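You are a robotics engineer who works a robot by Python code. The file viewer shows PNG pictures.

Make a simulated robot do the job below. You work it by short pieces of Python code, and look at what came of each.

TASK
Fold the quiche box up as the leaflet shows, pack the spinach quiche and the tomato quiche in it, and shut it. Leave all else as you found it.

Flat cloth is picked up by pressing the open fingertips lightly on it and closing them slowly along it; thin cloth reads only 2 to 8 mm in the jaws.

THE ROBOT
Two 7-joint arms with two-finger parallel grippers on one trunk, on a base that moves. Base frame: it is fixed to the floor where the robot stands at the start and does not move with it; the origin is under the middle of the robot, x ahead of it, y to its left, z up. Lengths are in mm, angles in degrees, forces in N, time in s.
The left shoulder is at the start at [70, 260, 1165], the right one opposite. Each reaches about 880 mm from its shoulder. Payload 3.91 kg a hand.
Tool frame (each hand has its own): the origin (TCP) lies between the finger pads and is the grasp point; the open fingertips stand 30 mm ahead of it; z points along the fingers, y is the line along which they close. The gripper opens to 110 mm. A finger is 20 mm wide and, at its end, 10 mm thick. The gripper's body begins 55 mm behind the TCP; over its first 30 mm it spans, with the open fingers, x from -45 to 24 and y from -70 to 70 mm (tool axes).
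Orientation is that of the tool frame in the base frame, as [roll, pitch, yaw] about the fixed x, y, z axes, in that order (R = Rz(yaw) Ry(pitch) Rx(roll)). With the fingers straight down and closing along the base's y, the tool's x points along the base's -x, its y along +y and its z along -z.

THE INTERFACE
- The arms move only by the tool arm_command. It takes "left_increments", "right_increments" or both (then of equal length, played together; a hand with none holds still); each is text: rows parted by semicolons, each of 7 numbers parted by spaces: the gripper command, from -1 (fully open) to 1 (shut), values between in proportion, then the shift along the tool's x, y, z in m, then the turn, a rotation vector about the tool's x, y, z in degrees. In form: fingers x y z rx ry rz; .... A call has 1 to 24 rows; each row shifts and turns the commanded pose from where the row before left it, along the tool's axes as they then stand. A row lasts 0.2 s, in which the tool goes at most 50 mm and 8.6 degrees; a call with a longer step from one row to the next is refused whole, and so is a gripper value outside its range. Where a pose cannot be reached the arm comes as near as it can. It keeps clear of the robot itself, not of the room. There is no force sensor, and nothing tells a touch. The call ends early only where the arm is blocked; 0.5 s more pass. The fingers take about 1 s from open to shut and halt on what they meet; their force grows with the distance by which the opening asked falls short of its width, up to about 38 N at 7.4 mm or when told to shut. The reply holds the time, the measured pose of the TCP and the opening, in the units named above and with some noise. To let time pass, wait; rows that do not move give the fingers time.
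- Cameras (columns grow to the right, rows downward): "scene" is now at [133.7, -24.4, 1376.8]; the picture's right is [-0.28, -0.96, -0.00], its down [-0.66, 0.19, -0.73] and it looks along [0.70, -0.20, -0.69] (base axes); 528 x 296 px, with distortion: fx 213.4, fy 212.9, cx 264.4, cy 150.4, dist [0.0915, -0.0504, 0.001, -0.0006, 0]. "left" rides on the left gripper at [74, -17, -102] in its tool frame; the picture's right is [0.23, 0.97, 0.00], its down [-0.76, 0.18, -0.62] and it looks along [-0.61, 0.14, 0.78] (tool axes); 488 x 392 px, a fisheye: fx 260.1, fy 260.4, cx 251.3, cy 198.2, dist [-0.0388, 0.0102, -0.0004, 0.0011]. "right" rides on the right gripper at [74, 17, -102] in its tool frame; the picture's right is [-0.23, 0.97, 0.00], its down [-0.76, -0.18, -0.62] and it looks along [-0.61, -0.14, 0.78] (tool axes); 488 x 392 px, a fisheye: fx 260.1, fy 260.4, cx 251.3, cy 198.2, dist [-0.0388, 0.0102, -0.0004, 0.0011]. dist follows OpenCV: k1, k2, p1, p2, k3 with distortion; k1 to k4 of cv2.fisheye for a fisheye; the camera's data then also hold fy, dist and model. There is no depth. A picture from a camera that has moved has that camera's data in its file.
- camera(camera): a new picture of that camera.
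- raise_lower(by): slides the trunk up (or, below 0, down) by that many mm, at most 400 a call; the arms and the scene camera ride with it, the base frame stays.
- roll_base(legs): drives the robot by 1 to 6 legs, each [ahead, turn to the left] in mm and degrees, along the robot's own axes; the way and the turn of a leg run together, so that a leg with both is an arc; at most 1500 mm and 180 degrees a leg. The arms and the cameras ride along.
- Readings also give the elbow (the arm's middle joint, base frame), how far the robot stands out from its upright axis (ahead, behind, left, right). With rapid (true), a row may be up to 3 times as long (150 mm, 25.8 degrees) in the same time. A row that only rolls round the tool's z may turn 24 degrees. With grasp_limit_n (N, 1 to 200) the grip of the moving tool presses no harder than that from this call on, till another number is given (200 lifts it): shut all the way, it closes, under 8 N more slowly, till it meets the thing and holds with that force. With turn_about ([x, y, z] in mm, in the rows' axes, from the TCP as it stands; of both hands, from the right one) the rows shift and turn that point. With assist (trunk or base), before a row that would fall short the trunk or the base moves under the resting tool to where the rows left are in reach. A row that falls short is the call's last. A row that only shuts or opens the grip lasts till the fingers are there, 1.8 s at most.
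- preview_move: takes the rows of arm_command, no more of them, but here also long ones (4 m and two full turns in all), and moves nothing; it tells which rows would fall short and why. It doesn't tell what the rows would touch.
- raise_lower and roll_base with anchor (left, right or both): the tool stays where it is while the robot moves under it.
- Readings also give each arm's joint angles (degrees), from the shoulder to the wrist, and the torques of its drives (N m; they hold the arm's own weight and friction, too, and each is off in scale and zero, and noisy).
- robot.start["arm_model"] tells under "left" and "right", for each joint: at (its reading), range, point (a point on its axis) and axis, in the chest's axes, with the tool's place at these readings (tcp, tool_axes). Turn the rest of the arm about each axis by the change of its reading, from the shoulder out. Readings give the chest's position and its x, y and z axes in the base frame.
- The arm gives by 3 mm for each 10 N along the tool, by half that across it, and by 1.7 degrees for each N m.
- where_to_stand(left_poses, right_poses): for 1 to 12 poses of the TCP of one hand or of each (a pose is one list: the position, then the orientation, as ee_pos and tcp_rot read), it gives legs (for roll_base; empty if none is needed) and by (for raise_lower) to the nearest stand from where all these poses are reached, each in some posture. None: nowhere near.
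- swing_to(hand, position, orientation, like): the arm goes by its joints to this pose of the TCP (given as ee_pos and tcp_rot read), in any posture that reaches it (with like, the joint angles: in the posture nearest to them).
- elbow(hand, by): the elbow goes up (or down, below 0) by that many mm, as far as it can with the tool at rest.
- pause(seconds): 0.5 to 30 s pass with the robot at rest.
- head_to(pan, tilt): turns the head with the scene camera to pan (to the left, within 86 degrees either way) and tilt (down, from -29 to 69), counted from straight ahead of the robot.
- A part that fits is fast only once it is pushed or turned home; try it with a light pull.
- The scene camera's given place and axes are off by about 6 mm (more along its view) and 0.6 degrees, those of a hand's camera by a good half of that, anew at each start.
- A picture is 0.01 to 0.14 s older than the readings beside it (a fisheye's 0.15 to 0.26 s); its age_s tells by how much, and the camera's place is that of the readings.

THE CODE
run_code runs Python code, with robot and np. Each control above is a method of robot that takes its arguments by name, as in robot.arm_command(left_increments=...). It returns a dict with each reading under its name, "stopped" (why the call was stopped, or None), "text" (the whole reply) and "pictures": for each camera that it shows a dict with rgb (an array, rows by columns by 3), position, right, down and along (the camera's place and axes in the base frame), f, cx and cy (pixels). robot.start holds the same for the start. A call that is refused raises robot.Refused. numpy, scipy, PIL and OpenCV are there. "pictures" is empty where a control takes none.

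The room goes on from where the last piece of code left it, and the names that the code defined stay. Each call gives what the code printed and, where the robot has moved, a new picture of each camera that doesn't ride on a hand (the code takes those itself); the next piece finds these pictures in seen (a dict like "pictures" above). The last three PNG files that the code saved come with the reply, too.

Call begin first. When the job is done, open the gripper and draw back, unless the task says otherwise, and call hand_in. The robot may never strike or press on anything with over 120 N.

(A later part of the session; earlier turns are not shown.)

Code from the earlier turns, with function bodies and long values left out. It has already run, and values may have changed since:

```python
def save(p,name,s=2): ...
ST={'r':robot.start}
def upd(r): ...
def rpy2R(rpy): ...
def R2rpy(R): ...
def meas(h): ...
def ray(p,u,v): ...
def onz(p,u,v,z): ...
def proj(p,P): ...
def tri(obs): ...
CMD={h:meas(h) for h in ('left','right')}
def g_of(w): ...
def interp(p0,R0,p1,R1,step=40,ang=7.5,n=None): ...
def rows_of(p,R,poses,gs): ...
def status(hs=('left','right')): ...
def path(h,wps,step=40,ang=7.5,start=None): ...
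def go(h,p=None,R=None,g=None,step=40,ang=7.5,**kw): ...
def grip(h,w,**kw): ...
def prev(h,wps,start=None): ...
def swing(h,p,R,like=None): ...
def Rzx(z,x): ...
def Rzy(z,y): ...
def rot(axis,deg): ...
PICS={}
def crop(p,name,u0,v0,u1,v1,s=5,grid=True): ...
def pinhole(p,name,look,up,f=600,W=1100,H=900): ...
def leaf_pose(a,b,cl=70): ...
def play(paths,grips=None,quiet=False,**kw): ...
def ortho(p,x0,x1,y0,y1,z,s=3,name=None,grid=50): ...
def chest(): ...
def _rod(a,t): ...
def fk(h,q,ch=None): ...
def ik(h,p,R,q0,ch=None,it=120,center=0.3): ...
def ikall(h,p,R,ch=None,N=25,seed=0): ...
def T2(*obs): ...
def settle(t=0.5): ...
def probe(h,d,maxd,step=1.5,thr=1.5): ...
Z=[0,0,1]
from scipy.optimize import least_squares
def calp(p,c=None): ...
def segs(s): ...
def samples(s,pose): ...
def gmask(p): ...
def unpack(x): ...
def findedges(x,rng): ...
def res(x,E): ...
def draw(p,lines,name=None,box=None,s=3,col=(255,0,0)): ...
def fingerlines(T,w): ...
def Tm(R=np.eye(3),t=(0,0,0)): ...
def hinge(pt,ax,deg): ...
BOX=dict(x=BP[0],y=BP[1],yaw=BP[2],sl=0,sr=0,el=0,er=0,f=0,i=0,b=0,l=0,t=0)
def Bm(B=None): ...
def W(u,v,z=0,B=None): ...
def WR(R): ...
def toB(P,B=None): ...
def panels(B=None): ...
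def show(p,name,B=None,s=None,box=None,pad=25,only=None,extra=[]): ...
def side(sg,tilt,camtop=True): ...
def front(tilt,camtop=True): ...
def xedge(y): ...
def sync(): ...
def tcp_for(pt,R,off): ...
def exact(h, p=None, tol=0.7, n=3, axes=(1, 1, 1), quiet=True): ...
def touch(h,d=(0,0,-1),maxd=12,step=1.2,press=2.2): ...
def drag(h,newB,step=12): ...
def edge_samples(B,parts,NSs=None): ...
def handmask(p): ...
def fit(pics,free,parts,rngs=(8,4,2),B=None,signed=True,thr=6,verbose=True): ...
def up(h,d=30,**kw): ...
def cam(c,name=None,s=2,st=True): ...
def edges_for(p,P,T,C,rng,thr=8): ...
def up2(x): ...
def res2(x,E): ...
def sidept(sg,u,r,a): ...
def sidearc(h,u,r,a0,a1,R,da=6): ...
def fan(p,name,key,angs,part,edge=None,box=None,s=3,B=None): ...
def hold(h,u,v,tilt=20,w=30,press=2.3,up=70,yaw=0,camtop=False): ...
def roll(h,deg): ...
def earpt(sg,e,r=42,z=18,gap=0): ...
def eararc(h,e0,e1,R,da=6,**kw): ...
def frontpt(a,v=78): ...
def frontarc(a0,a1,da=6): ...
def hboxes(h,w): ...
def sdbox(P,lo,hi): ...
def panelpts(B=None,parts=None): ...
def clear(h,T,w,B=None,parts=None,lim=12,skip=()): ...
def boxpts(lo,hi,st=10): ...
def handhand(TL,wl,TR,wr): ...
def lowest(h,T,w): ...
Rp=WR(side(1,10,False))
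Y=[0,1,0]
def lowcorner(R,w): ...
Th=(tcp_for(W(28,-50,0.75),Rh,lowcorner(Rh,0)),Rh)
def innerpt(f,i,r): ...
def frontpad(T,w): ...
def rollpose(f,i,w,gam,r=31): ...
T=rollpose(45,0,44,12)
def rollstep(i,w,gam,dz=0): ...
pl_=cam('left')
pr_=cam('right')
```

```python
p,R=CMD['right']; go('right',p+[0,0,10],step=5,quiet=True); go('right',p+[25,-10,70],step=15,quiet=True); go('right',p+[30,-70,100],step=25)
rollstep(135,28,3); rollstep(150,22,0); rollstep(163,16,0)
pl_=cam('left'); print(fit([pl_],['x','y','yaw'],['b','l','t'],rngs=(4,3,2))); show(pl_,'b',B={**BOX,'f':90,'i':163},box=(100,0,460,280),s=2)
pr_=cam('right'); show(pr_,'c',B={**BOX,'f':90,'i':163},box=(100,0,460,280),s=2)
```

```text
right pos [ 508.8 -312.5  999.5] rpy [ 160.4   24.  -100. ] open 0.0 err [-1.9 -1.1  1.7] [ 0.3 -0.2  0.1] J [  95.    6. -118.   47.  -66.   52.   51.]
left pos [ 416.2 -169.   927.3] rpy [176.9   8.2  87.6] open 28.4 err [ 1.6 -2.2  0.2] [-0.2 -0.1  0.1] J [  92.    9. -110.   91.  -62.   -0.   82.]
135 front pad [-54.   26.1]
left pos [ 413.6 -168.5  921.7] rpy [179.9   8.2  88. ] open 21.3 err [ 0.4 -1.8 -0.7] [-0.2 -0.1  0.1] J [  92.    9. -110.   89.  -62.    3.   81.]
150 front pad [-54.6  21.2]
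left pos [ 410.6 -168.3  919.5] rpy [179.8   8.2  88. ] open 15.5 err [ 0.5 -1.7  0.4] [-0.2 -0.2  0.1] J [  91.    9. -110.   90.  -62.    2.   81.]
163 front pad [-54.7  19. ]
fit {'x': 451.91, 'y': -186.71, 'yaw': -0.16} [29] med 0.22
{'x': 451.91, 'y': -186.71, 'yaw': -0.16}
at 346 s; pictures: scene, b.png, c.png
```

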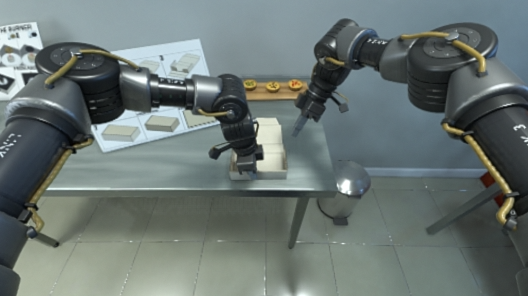

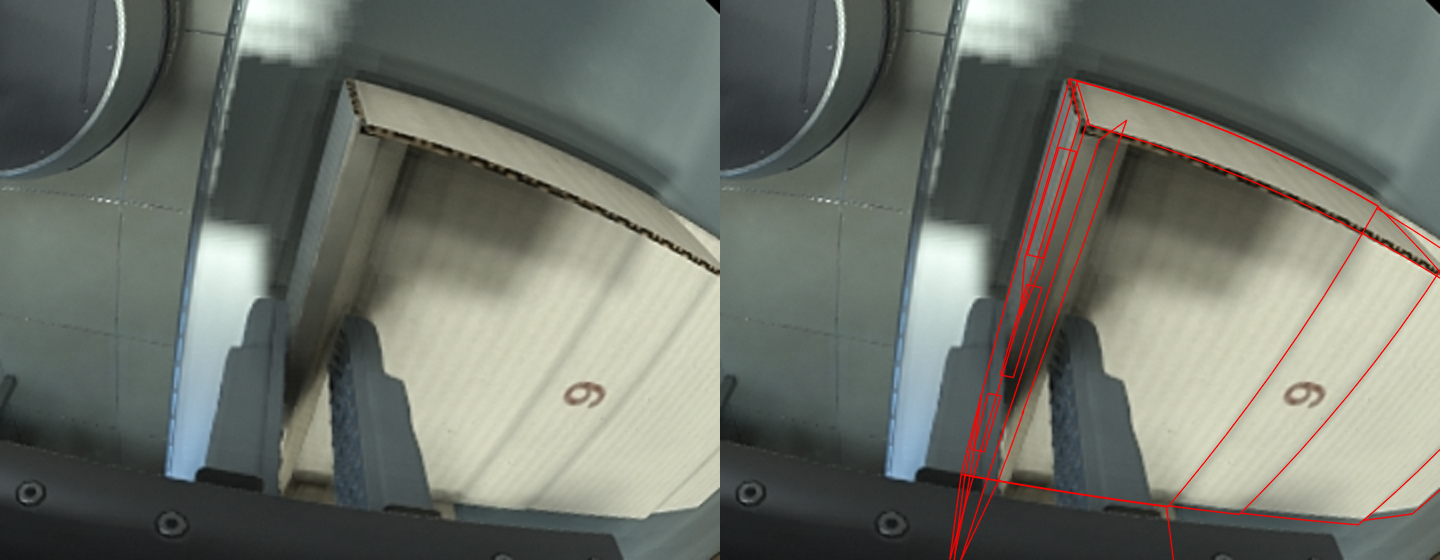

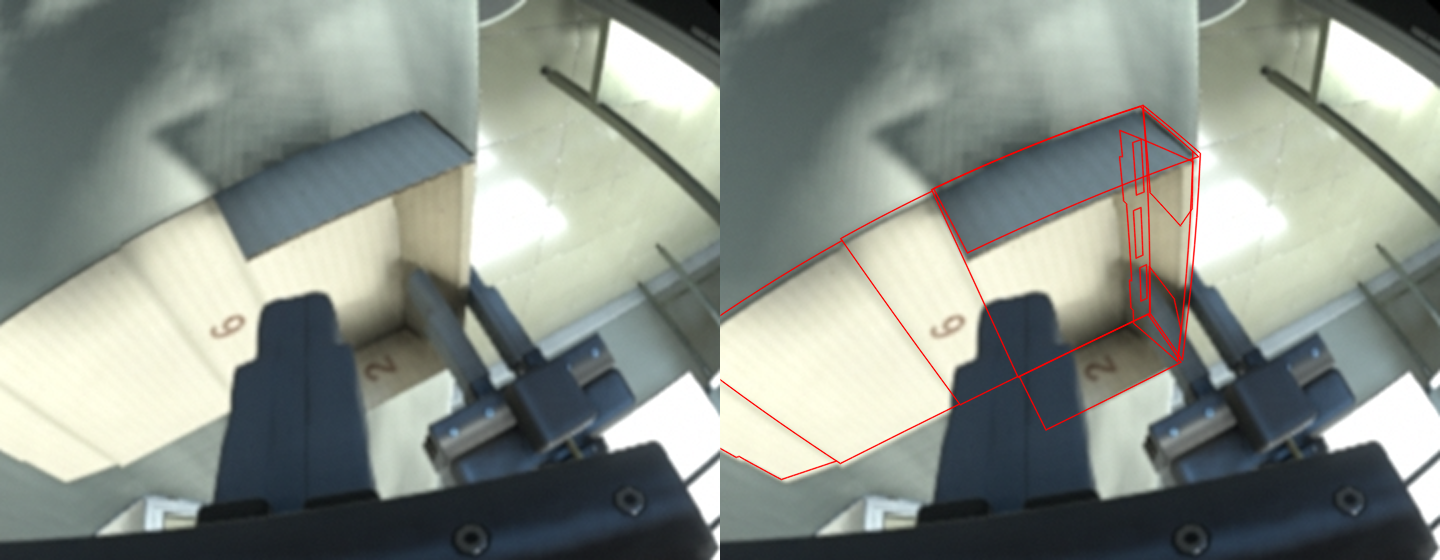

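```python
rollstep(173,10.5,0)
pl_=cam('left'); crop(pl_,'a',220,20,380,260,4)
rollstep(180,6,0)
pl_=cam('left'); crop(pl_,'b',220,20,380,260,4)
grip('left',2.5); settle()
pl_=cam('left'); crop(pl_,'c',220,20,380,260,4); status(('left',))
```

```text
left pos [ 407.9 -167.3  917.8] rpy [179.6   8.   88. ] open 14.1 err [ 0.1 -0.8  0.4] [-0.  -0.4  0.2] J [  91.    9. -110.   90.  -62.    2.   82.]
173 front pad [-56.6  17.3]
left pos [ 406.3 -166.9  917.9] rpy [179.6   8.   88. ] open 10.3 err [-0.2 -0.4  1. ] [-0.  -0.4  0.2] J [  91.    9. -110.   91.  -62.    1.   82.]
180 front pad [-56.3  17.4]
left pos [ 406.1 -166.8  918.3] rpy [179.7   8.2  88.1] open 5.6 err [-0.4 -0.3  1.4] [-0.2 -0.3  0.2] J [  91.    9. -110.   91.  -62.    2.   82.]
left pos [ 406.6 -166.8  918.2] rpy [-179.6    8.    88.2] open 6.2 err [ 0.1 -0.3  1.3] [0.  0.4 0.2] J [  91.    9. -110.   90.  -63.    3.   82.]
at 352 s; pictures: scene, a.png, b.png, c.png
```

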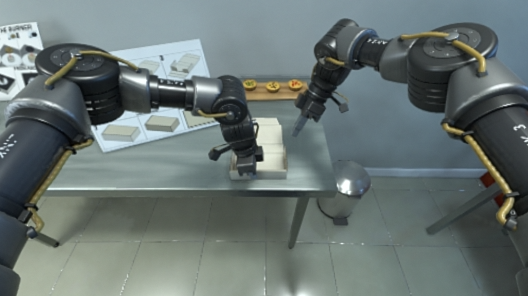

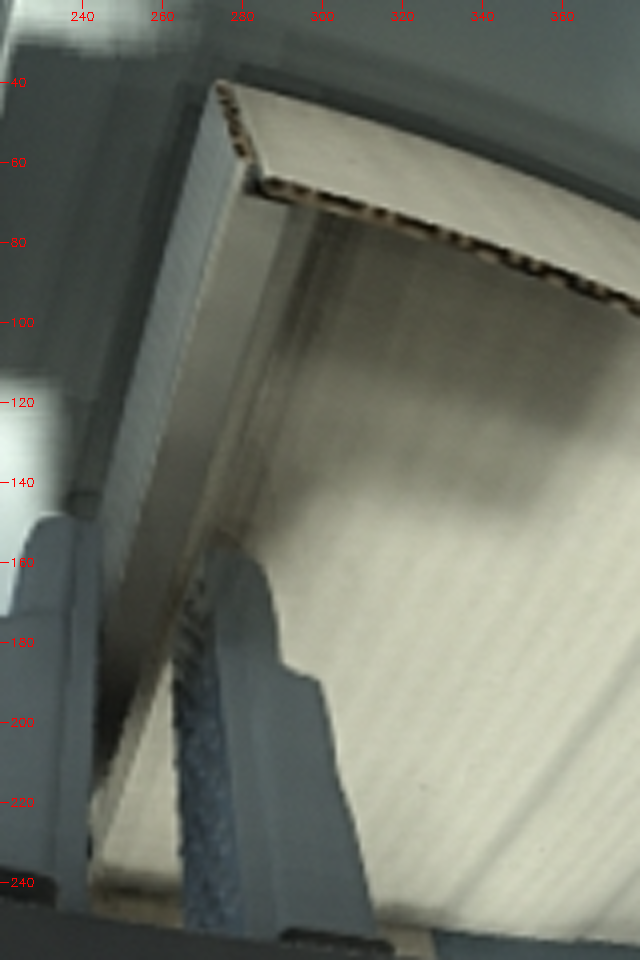

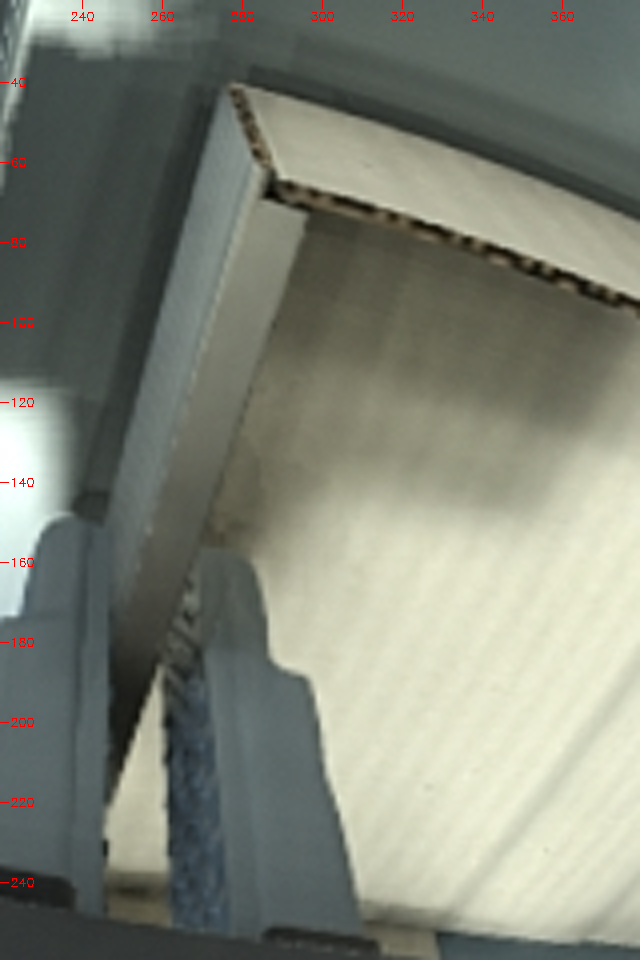

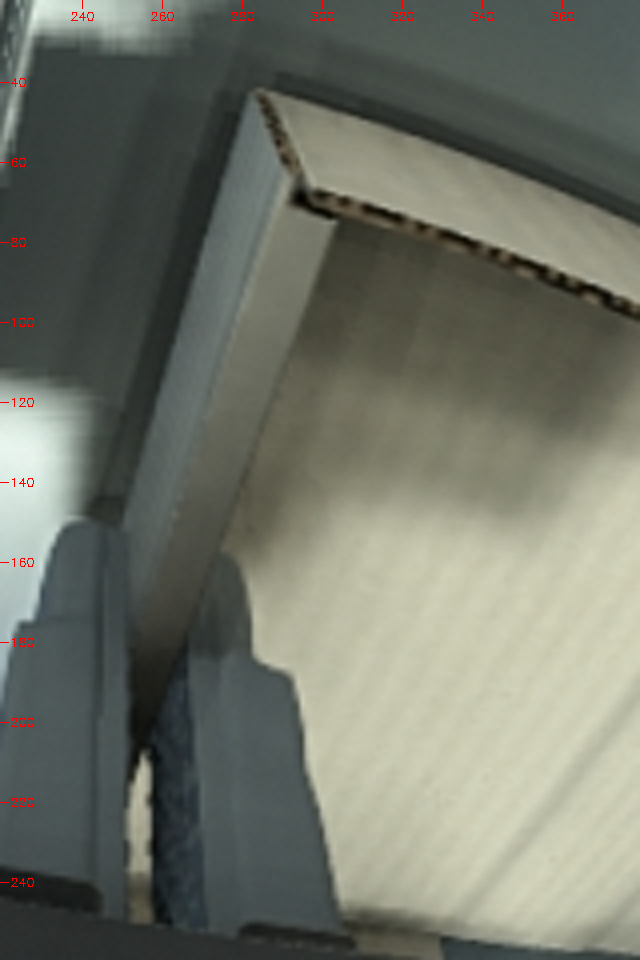

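```python
grip('left',14); settle()
pl_=cam('left'); crop(pl_,'a',220,20,380,260,4)
grip('left',30); settle(); up('left',70)
BOX.update(f=90,i=180)
pl_=cam('left'); pr_=cam('right'); ps_=cam('scene')
BOX.update(fit([pl_,pr_],['x','y','yaw'],['b','l','t'],rngs=(5,3,2)))
show(pl_,'b',box=(180,0,480,240),s=3); show(pr_,'c',box=(120,20,400,240),s=3)
```

```text
left pos [ 406.8 -166.7  916.4] rpy [-180.     8.2   88. ] open 14.0 err [ 0.3 -0.2 -0.5] [-0.2  0.   0.1] J [  91.    9. -110.   90.  -62.    2.   82.]
left pos [ 407.3 -166.6  916.4] rpy [-180.     8.2   88. ] open 30.0 err [ 0.8 -0.1 -0.5] [-0.2  0.   0.1] J [  91.    9. -110.   90.  -62.    2.   82.]
left pos [ 407.2 -168.7  986.4] rpy [180.    8.1  88.3] open 30.0 err [ 0.7 -2.2 -0.5] [-0.1  0.   0.4] J [  97.   10. -106.   94.  -67.    7.   85.]
fit {'x': 456.54, 'y': -187.17, 'yaw': -1.72} [72, 35] med 0.18
at 358 s; pictures: scene, a.png, b.png, c.png
```

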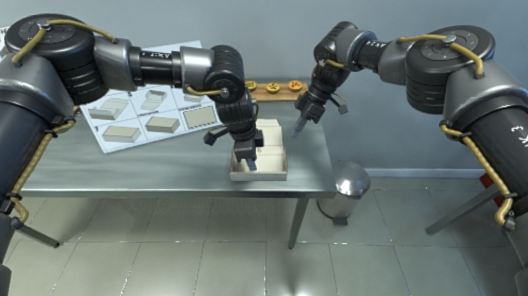

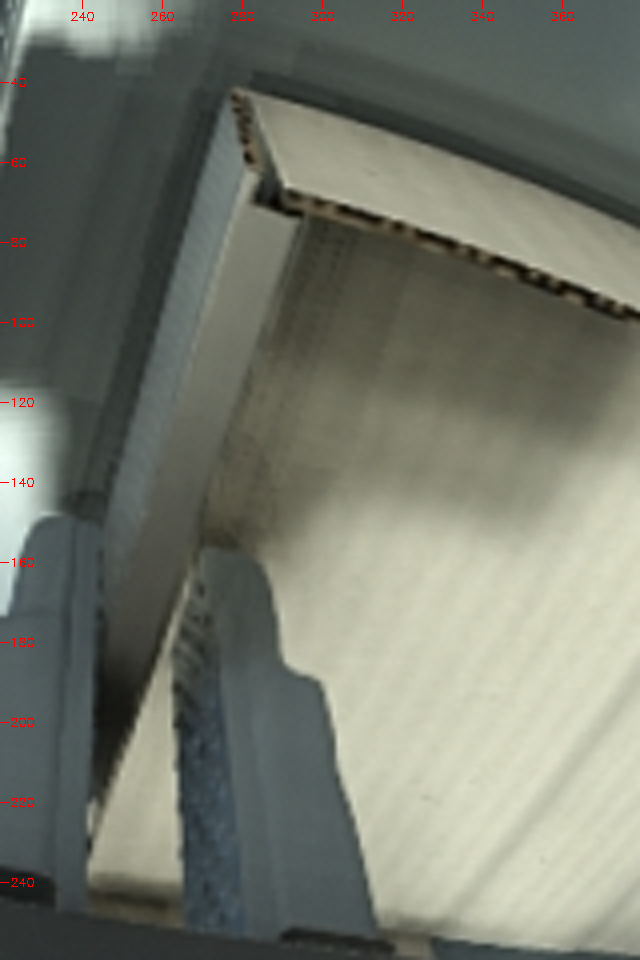

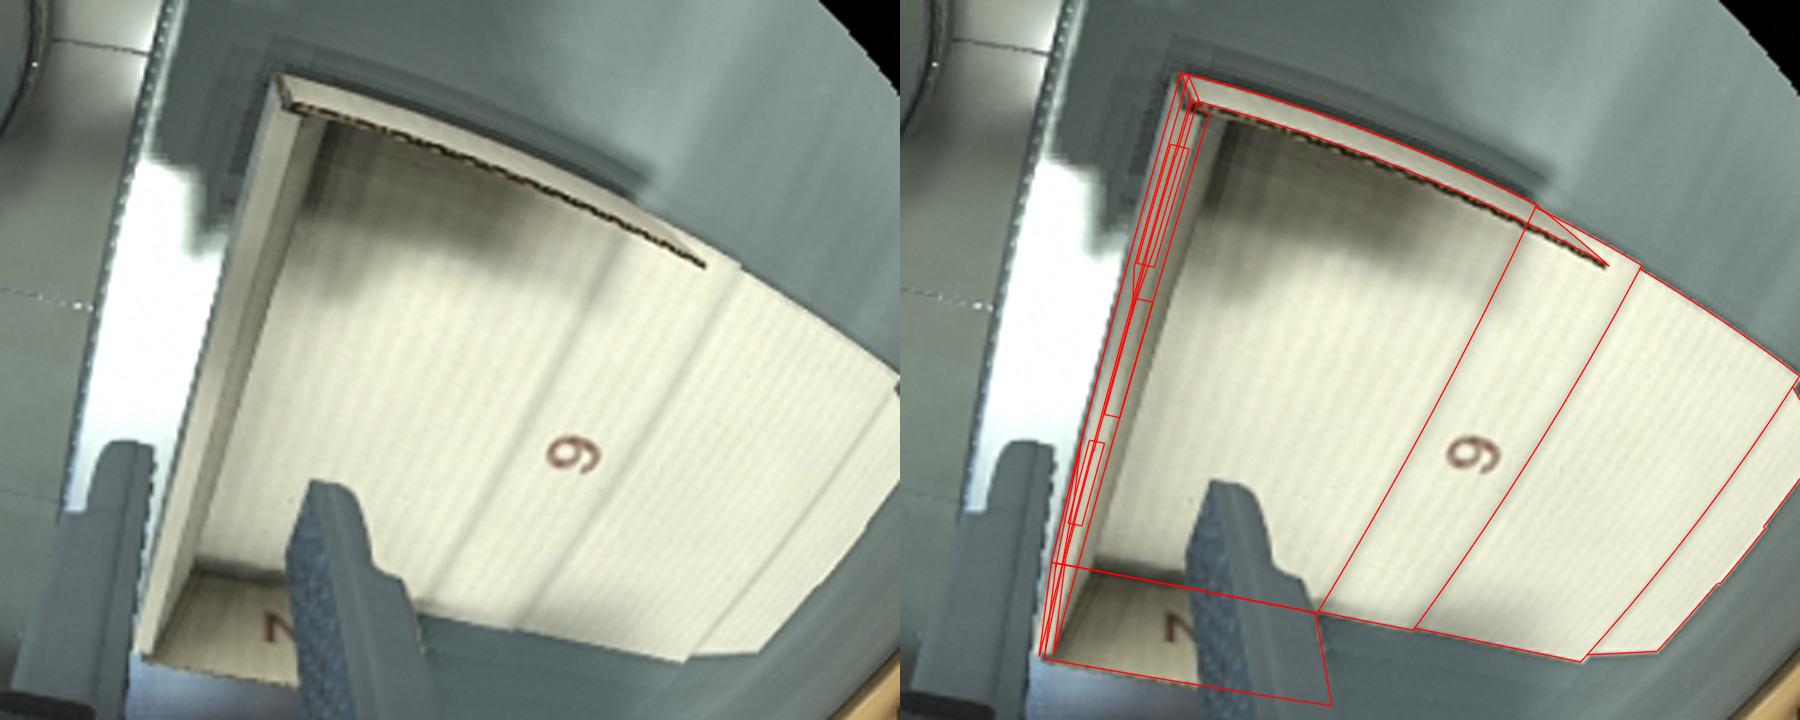

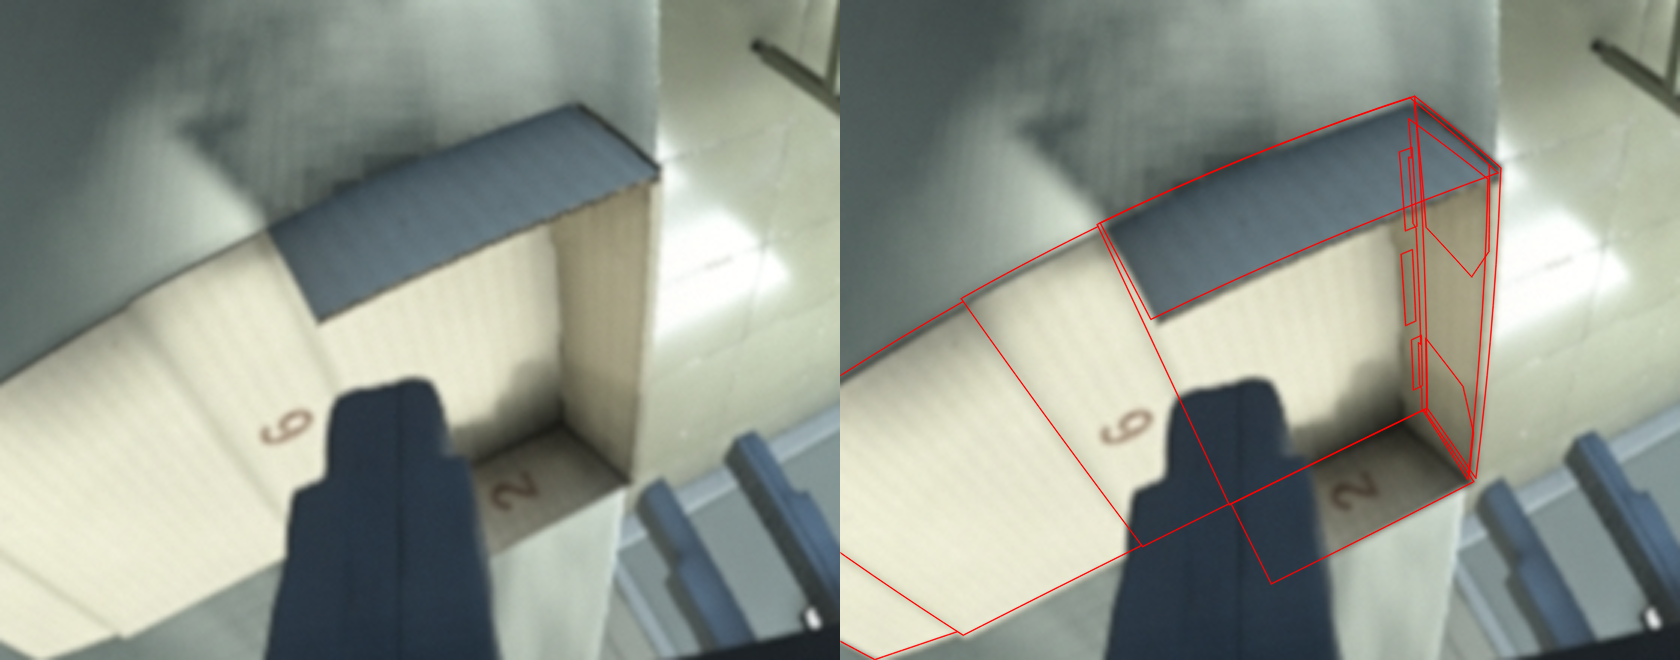

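```python
go('right',CMD['right'][0]+[-30,-80,30],quiet=True)
Rv=WR(rot(Z,-60)@side(1,12,False))
q=tcp_for(W(-45,-25,62),Rv,(0,0,30)); qq=ik('left',q,Rv,ST['r']['left_joint angles']); print(qq[0].round(0),qq[1],qq[2], clear('left',(q,Rv),110))
go('left',q+[0,0,20],Rv,g=-1); go('left',q,step=10)
pl_=cam('left'); BOX.update(fit([pl_],['x','y','yaw'],['b','l','t'],rngs=(5,3,2)) if 0 else {}); show(pl_,'b',box=(110,0,420,240),s=3)
```

```text
[  98.   -2. -117.   75.  -61.   26.   20.] 0.007579238322989184 20.888954439706513 []
left pos [ 417.2 -208.6  981.5] rpy [-180.    12.    28.2] open 109.8 err [ 0.9 -0.7 -0.6] [ 0.   0.  -0.1] J [ 101.   -2. -118.   77.  -60.   28.   22.]
left pos [ 415.9 -208.4  960.2] rpy [-180.    12.1   28.3] open 109.8 err [-0.4 -0.5 -1.9] [-0.   0.1  0. ] J [  99.   -2. -118.   76.  -59.   27.   22.]
at 363 s; pictures: scene, b.png
```

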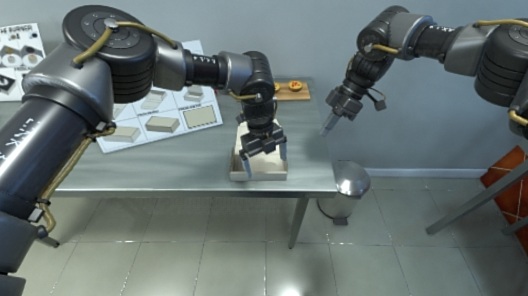

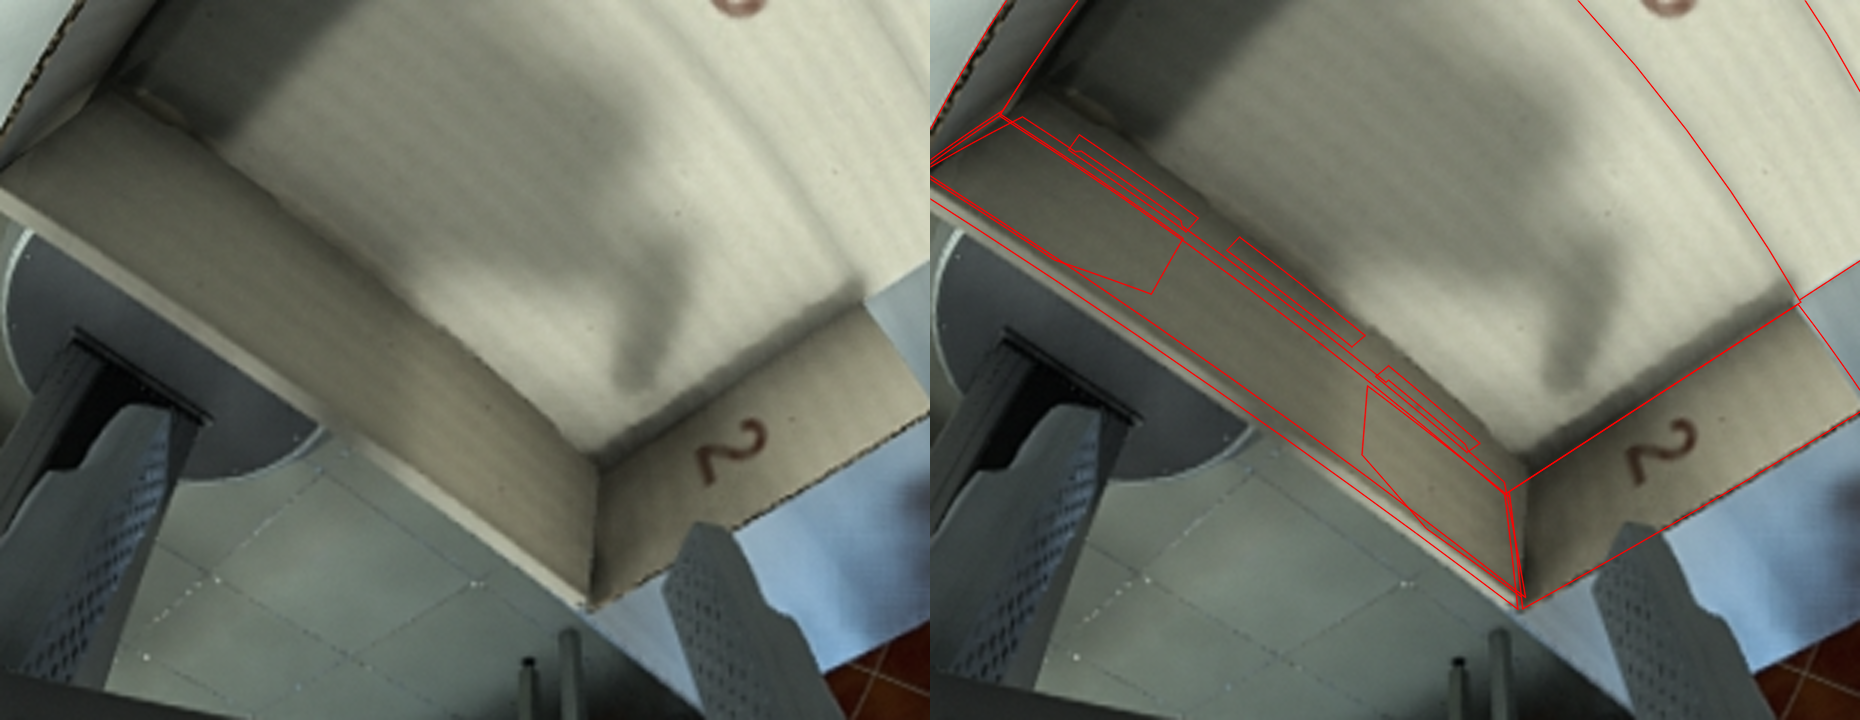

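```python
Rq=WR(side(1,0,False))
def pinchpose(v,w,z=3.5,gap=0.3): return tcp_for(W(-54.25-gap,v,z),Rq,(0,-w/2,30))
go('left',CMD['left'][0]+[0,0,15],quiet=True)
go('left',pinchpose(0,30,65,5),Rq,g=g_of(30)); 
pl_=cam('left'); BOX.update(fit([pl_],['x','y','yaw'],['b','l','t'],rngs=(4,3,2)))
Rq=WR(side(1,0,False))
go('left',pinchpose(0,30,20,5),Rq,step=12,quiet=True); exact('left',pinchpose(0,30,20,5)); go('left',CMD['left'][0]+[0,0,-15],step=5,quiet=True); exact('left',pinchpose(0,30,3.5,5),quiet=False)
pl_=cam('left'); show(pl_,'a',box=(180,0,480,240),s=3)
```

```text
left pos [ 412.  -187.2  965. ] rpy [-179.8    0.1   88.4] open 29.6 err [-0.3 -1.4 -0.8] [-0.1  0.2  0.1] J [  96.    1. -110.   84.  -70.    8.   85.]
fit {'x': 454.79, 'y': -185.87, 'yaw': -1.65} [65] med 0.22
exact left [ 1.9 -0.4 -1. ]
at 372 s; pictures: scene, a.png
```

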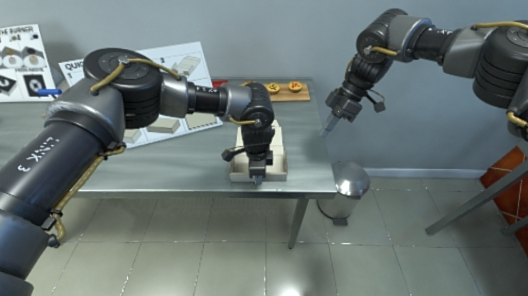

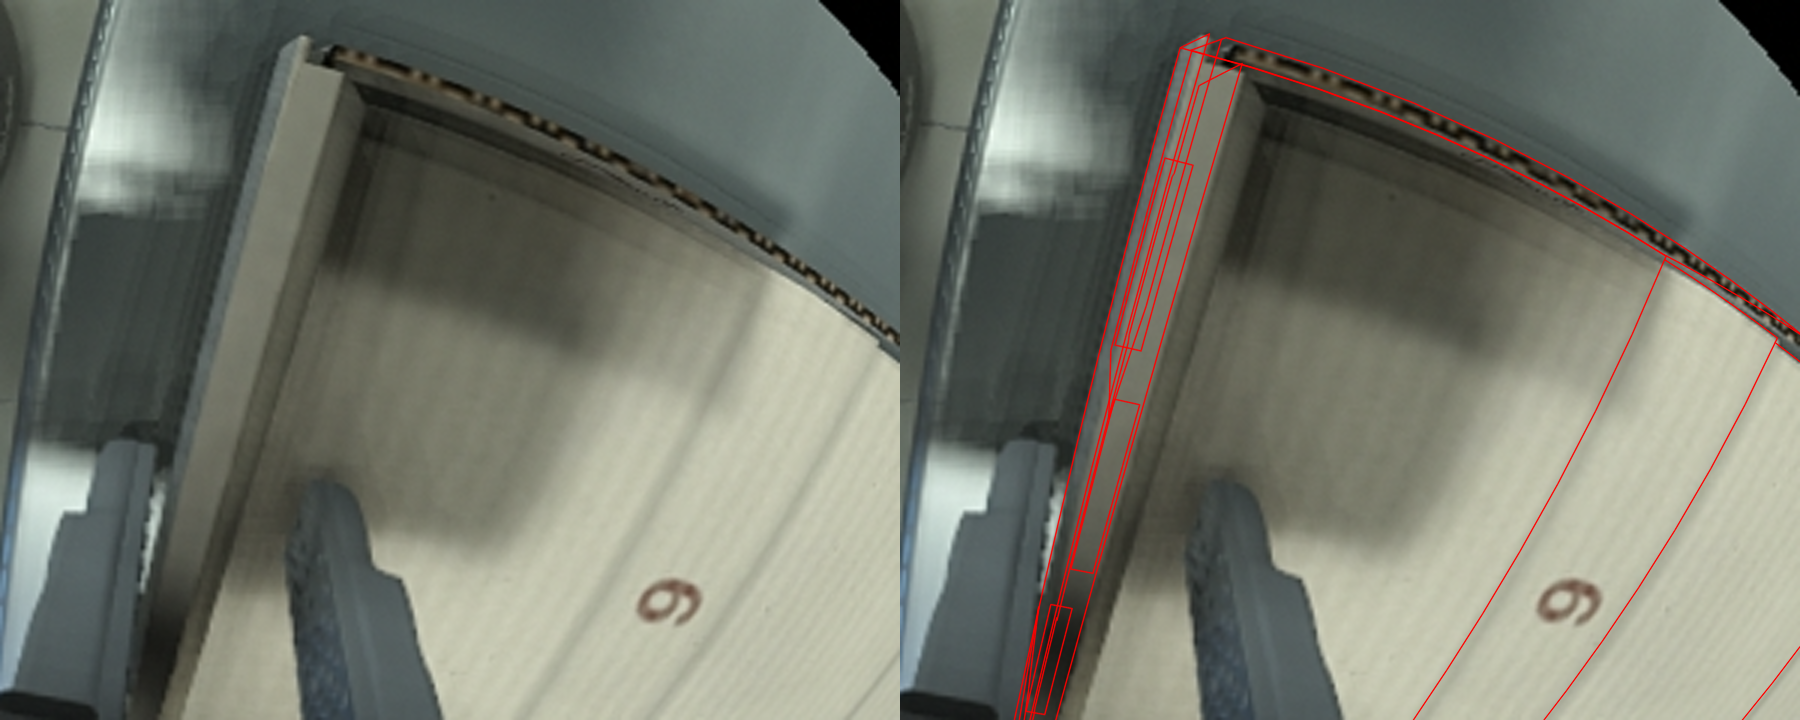

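```python
go('left',CMD['left'][0]+[-4,0,0.5],step=3,quiet=True)
for w in (20,14,9,5,0):
    grip('left',w,quiet=True); settle(); print(w,ST['r']['left_opening'],toB(meas('left')[0]))
pl_=cam('left'); crop(pl_,'a',220,0,380,260,4)
grip('left',10,quiet=True); settle(); print(ST['r']['left_opening'])
grip('left',30,quiet=True); settle()
pl_=cam('left'); crop(pl_,'b',220,0,380,260,4)
```

```text
20 19.8 [-45.9  -1.6  32.4]
14 13.8 [-45.7  -1.6  32.1]
9 7.6 [-45.5  -0.7  34.2]
5 6.4 [-46.4  -1.9  34. ]
0 5.4 [-45.7  -0.2  34.2]
9.3
at 382 s; pictures: scene, a.png, b.png
```

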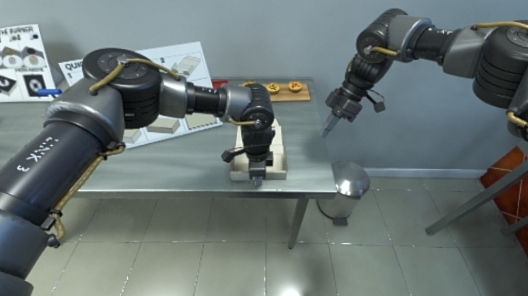

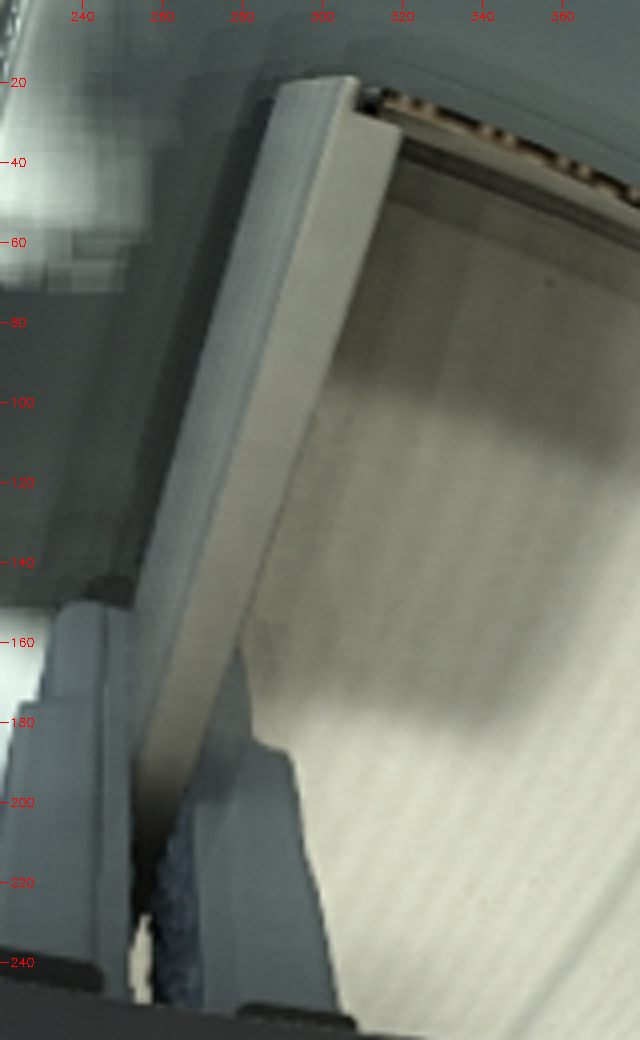

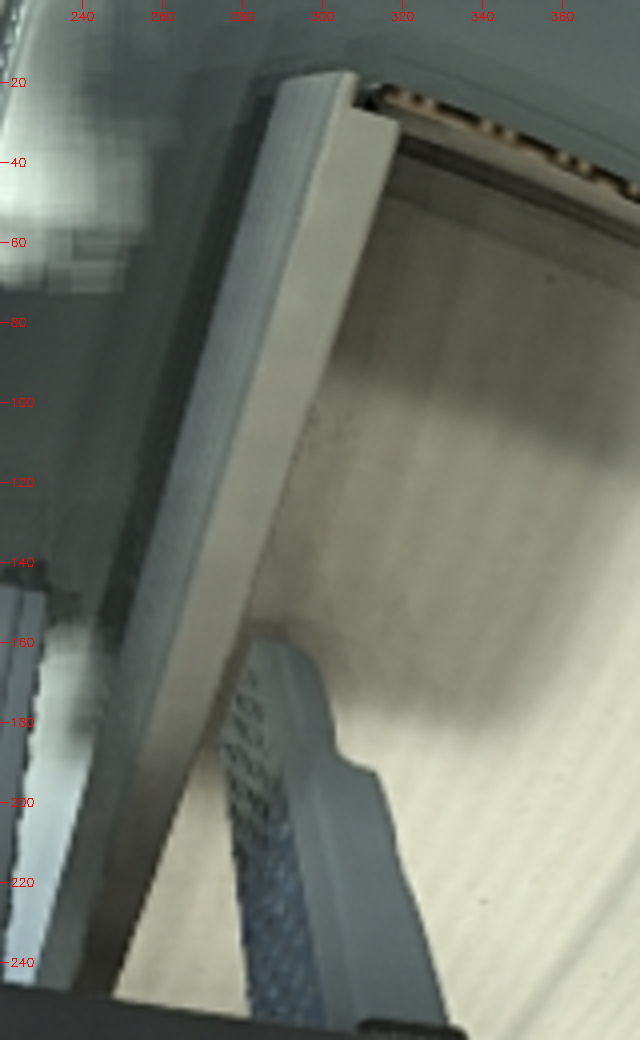

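```python
up('left',65,quiet=True); BOX['x']+=5
pl_=cam('left'); BOX.update(fit([pl_],['x','y','yaw'],['b','l','t'],rngs=(6,3,2)))
Rv=WR(rot(Z,-75)@side(1,12,False))
q=tcp_for(W(-45,-10,62),Rv,(0,0,30))
go('left',q+[0,0,20],Rv,g=-1); go('left',q,step=10)
pl_=cam('left'); PICS['lock']=pl_; show(pl_,'b',box=(100,30,420,240),s=3)
```

```text
fit {'x': 460.07, 'y': -186.8, 'yaw': -1.53} [66] med 0.24
left pos [ 422.  -194.8  980.9] rpy [-179.8   12.    13.5] open 110.2 err [ 1.1 -0.7 -1.2] [ 0.2  0.  -0. ] J [ 104.   -4. -124.   76.  -57.   34.    8.]
left pos [ 423.2 -192.9  960.9] rpy [-179.8   12.    13.6] open 110.2 err [ 2.3  1.2 -1.2] [0.2 0.  0.1] J [ 102.   -4. -125.   74.  -56.   32.    8.]
at 388 s; pictures: scene, b.png
```

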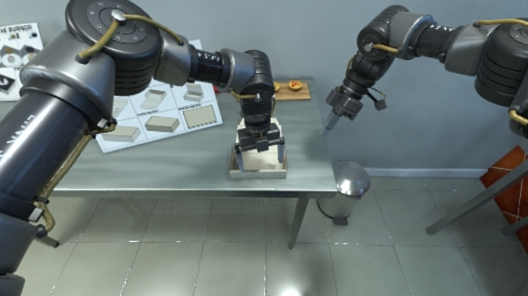

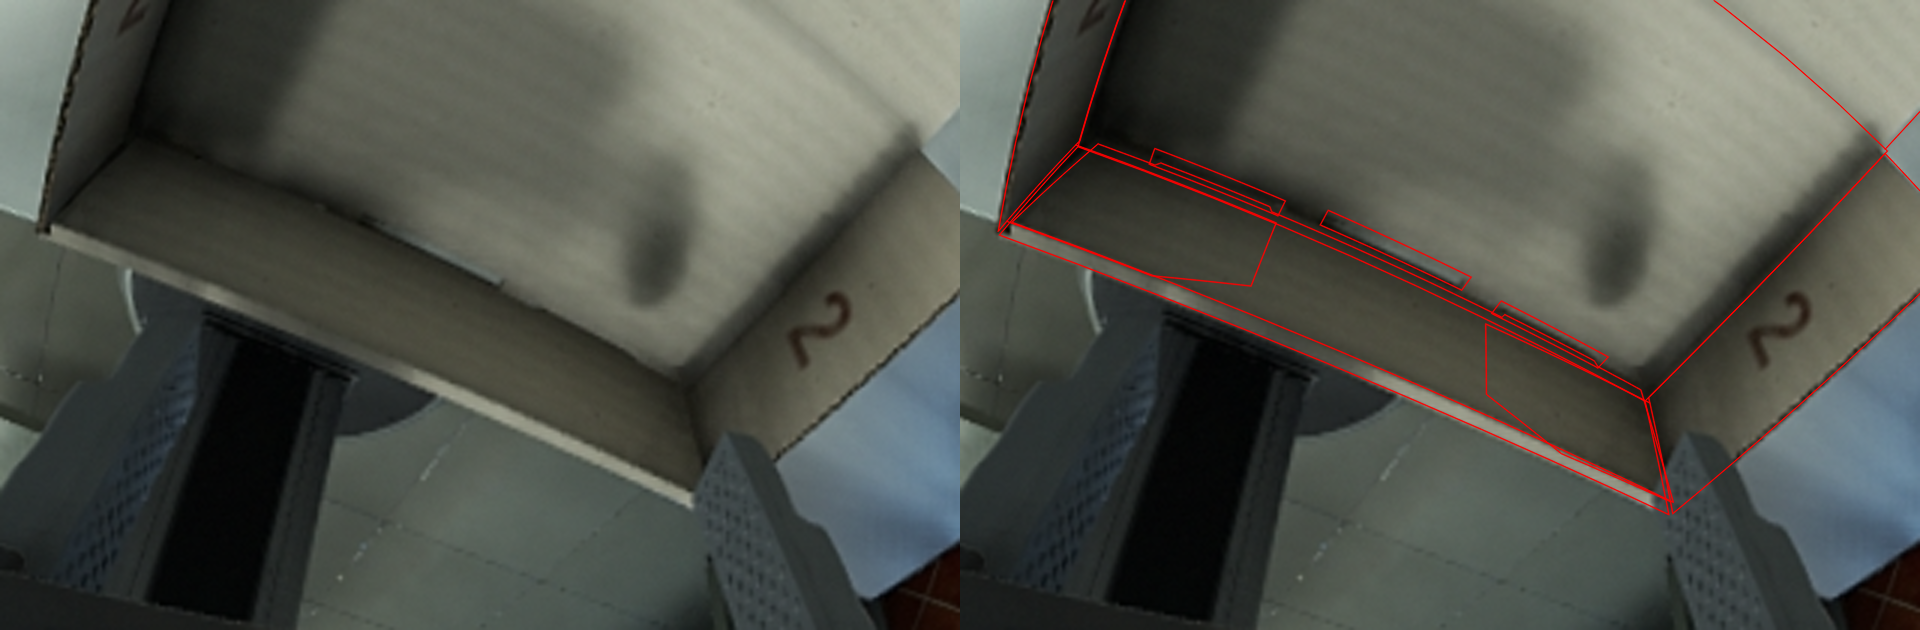

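```python
up('left',70,quiet=True)
go('left',[400,-60,1060],WR(side(1,15,False)))
go('right',[420,-380,1060],WR(side(-1,15,False)),g=-1)
r=upd(robot.roll_base(legs=[[125,0]])); print(r['stopped'],r['robot x, y, heading'],r['stands out']); sync()
Rk=rot(Z,25)@front(40,False)
for q in ([760,-330,1020],):
    print([ (o[0].round(0),round(o[1])) for o in ikall('right',q,Rk,N=12)])
Rk2=rot(Z,-30)@front(35,False)
for q in ([780,-200,1020],):
    print([ (o[0].round(0),round(o[1])) for o in ikall('left',q,Rk2,N=12)])
print(ST['r']['left_joint angles'],ST['r']['right_joint angles'])
```

```text
left pos [ 400.9  -58.9 1058.6] rpy [179.9  15.3  88.5] open 110.2 err [ 0.9  1.1 -1.4] [-0.3 -0.1  0.1] J [ 107.   31. -106.  109.  -63.   14.   81.]
right pos [ 421.2 -379.3 1060. ] rpy [-179.9   15.   -91.5] open 101.9 err [1.2 0.7 0. ] [-0.  -0.1  0. ] J [ 103.   32. -101.  101.  -69.   15.   71.]
None [18.7, -194.4, -2.5] [606.0, 284.0, 500.0, 506.0]
[(array([ 81.,  19., -80.,  66., -53., -21.,  99.]), 31), (array([ 55.,   1.,  -9.,  63., -63., -66.,  49.]), 21), (array([ 49.,  -9.,   7.,  69., -42., -80.,  15.]), 14)]
[(array([ 85.,   2., -82.,  43., -56., -16.,  95.]), 25), (array([ 68.,  -3., -30.,  43., -57., -55.,  58.]), 20)]
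[106.9, 30.9, -106.3, 109.2, -62.9, 13.8, 81.3] [103.0, 31.9, -101.0, 100.4, -69.5, 15.6, 70.7]
at 395 s; pictures: scene
```

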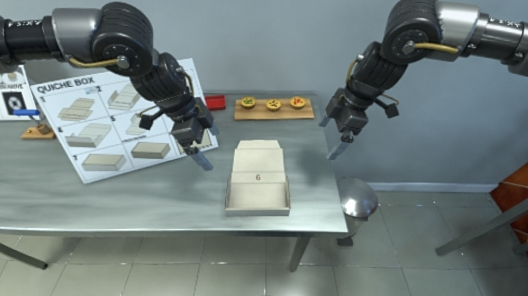

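```python
go('right',[780,-310,1010],Rk)
pa=cam('right','q1')
Rk3=rot(Z,45)@front(30,False)
go('right',[830,-230,990],Rk3)
pb=cam('right','q2')
go('right',[850,-380,990],rot(Z,30)@front(35,False))
pc=cam('right','q3')
```

```text
right pos [ 780.9 -306.2 1005.6] rpy [ 179.9   39.9 -155. ] open 109.8 err [ 0.9  3.8 -4.4] [0.  0.1 0.1] J [ 86.  13. -94.  59. -45. -12. 104.]
NOTE: ['right hand out of reach, approached as far as the arm can: row 3 (row 3: joint 3 at its end (1 is at the shoulder); short by 27.0 mm and 6.0 degrees)']
STOPPED: None
 wanted [ 830. -230.  990.]
right pos [ 817.8 -252.   991.4] rpy [-180.    32.9 -140.4] open 109.8 err [0. 0. 0.] [0. 0. 0.] J [  86.  -13. -146.   12.  -20.   43.  122.]
right pos [ 849.1 -381.1  989.7] rpy [ 179.7   34.8 -149.9] open 109.8 err [-0.9 -1.1 -0.3] [0.1 0.3 0.3] J [  85.   -3. -147.   11.  -15.   43.  126.]
at 403 s; pictures: scene, q1.png, q2.png, q3.png
```

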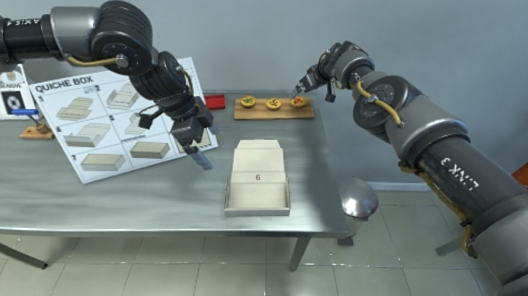

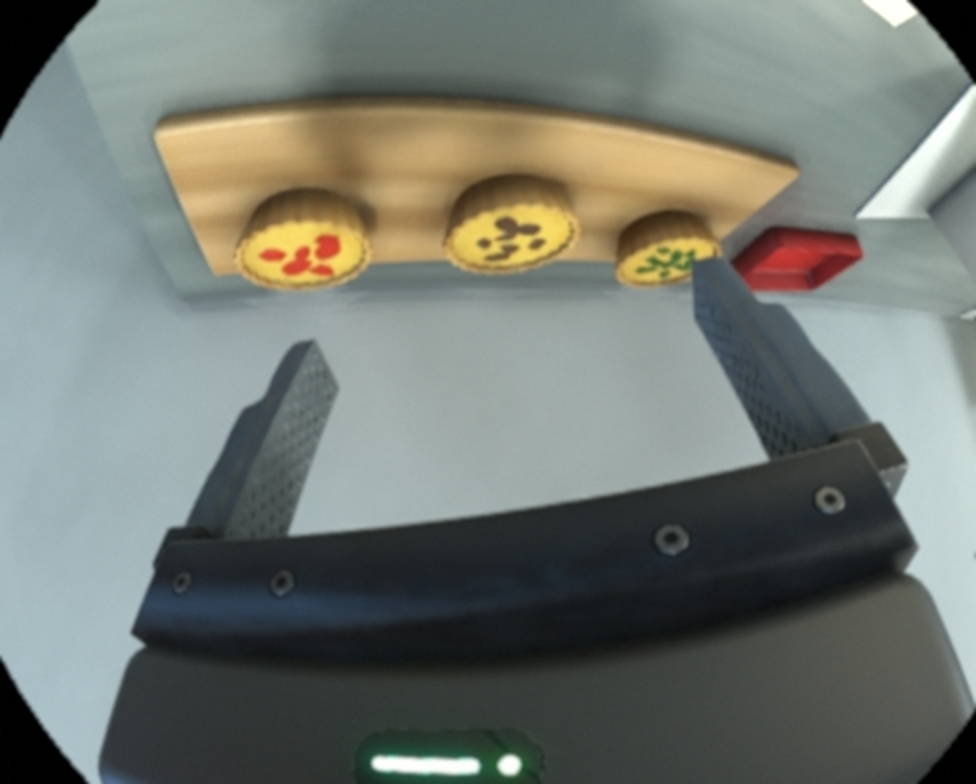

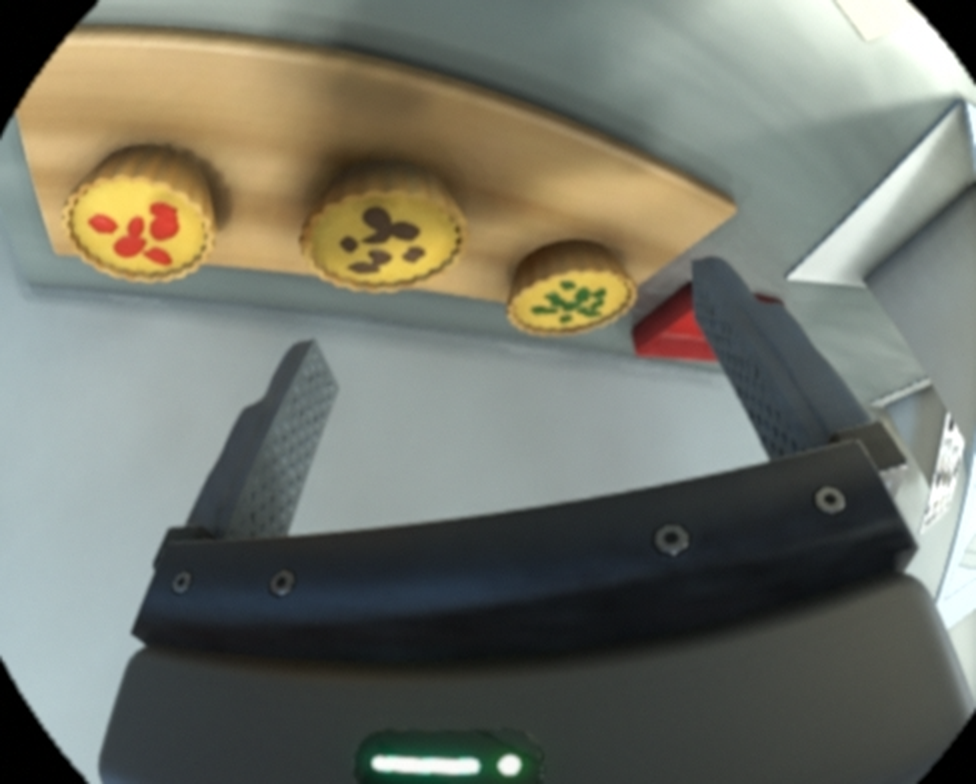

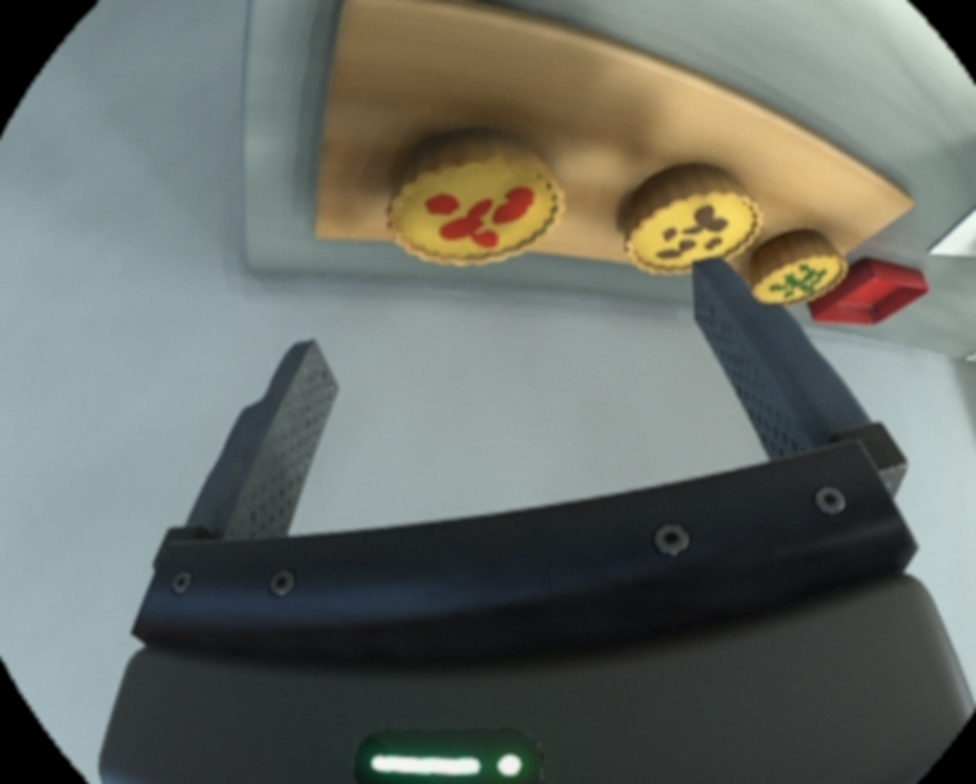

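```python
def fitcircle(obs,x0,zfix=None):
    def rs(x):
        z=x[2] if zfix is None else zfix
        return [np.linalg.norm(onz(PICS[n],(u-.5)/2,(v-.5)/2,z)[:2]-x[:2])-x[3] for n,L in obs.items() for u,v in L]+[(x[2]-x0[2])*1e-3]
    s=least_squares(rs,x0); print(s.x,np.round(s.fun,1)); return s.x
tom=fitcircle({'q1':[(235,255),(303,290),(371,252),(260,281),(350,280)],'q2':[(63,213),(150,282),(216,235),(92,262),(195,269)],'q3':[(387,215),(470,266),(564,205),(415,254),(535,247)]},[915,-375,905,32])
spi=fitcircle({'q1':[(615,272),(660,287),(630,284),(720,250)],'q2':[(507,315),(560,336),(636,292),(610,324),(525,333)],'q3':[(751,292),(785,306),(847,267),(825,294)]},[920,-160,905,32])
mus=fitcircle({'q1':[(445,242),(505,273),(579,228),(555,261)],'q2':[(300,242),(380,293),(466,230),(440,273),(325,279)],'q3':[(624,247),(670,275),(763,215),(745,247)]},[910,-265,905,32])
print(T2(('q1',155,131),('q2',0,65)) if 0 else '', T2(('q1',799,172),('q2',737,207),('q3',913,204)), T2(('q1',215,274),('q2',56,253),('q3',316,237)))
def circ(c,r,z): a=np.linspace(0,2*np.pi,25); return np.c_[c[0]+r*np.cos(a),c[1]+r*np.sin(a),np.full(25,z)]
L=[circ(q,q[3],q[2]) for q in (tom,spi,mus)]+[(circ(q,27,882),(0,0,255)) for q in (tom,spi,mus)]
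draw(PICS['q2'],L,'a',box=(20,50,340,190),s=5); draw(PICS['q1'],L,'b',box=(90,70,400,170),s=5);
```

```text
[ 891.3 -362.4  904.    34.1] [ 1.   1.3 -1.4 -1.2  0.9  0.2  0.4  0.7 -1.8 -0.8  0.8  0.8 -0.4 -0.9  0.3 -0. ]
[ 903.2 -152.   903.9   34.6] [ 1.6  0.7 -1.8 -1.9 -0.5  0.1  0.3  1.5  0.4  0.7 -2.6 -0.4  1.8 -0. ]
[ 883.2 -259.8  904.1   34.2] [ 0.3  0.5 -0.6  1.7 -0.8  0.7  0.7 -2.  -1.4  0.7  0.2  0.8 -1.  -0. ]
 (array([820.8, -96.5, 877.6]), [0.8, 1.8, 1.0]) (array([ 943.4, -423.9,  878.6]), [0.7, 0.5, 0.4])
at 403 s; pictures: a.png, b.png
```

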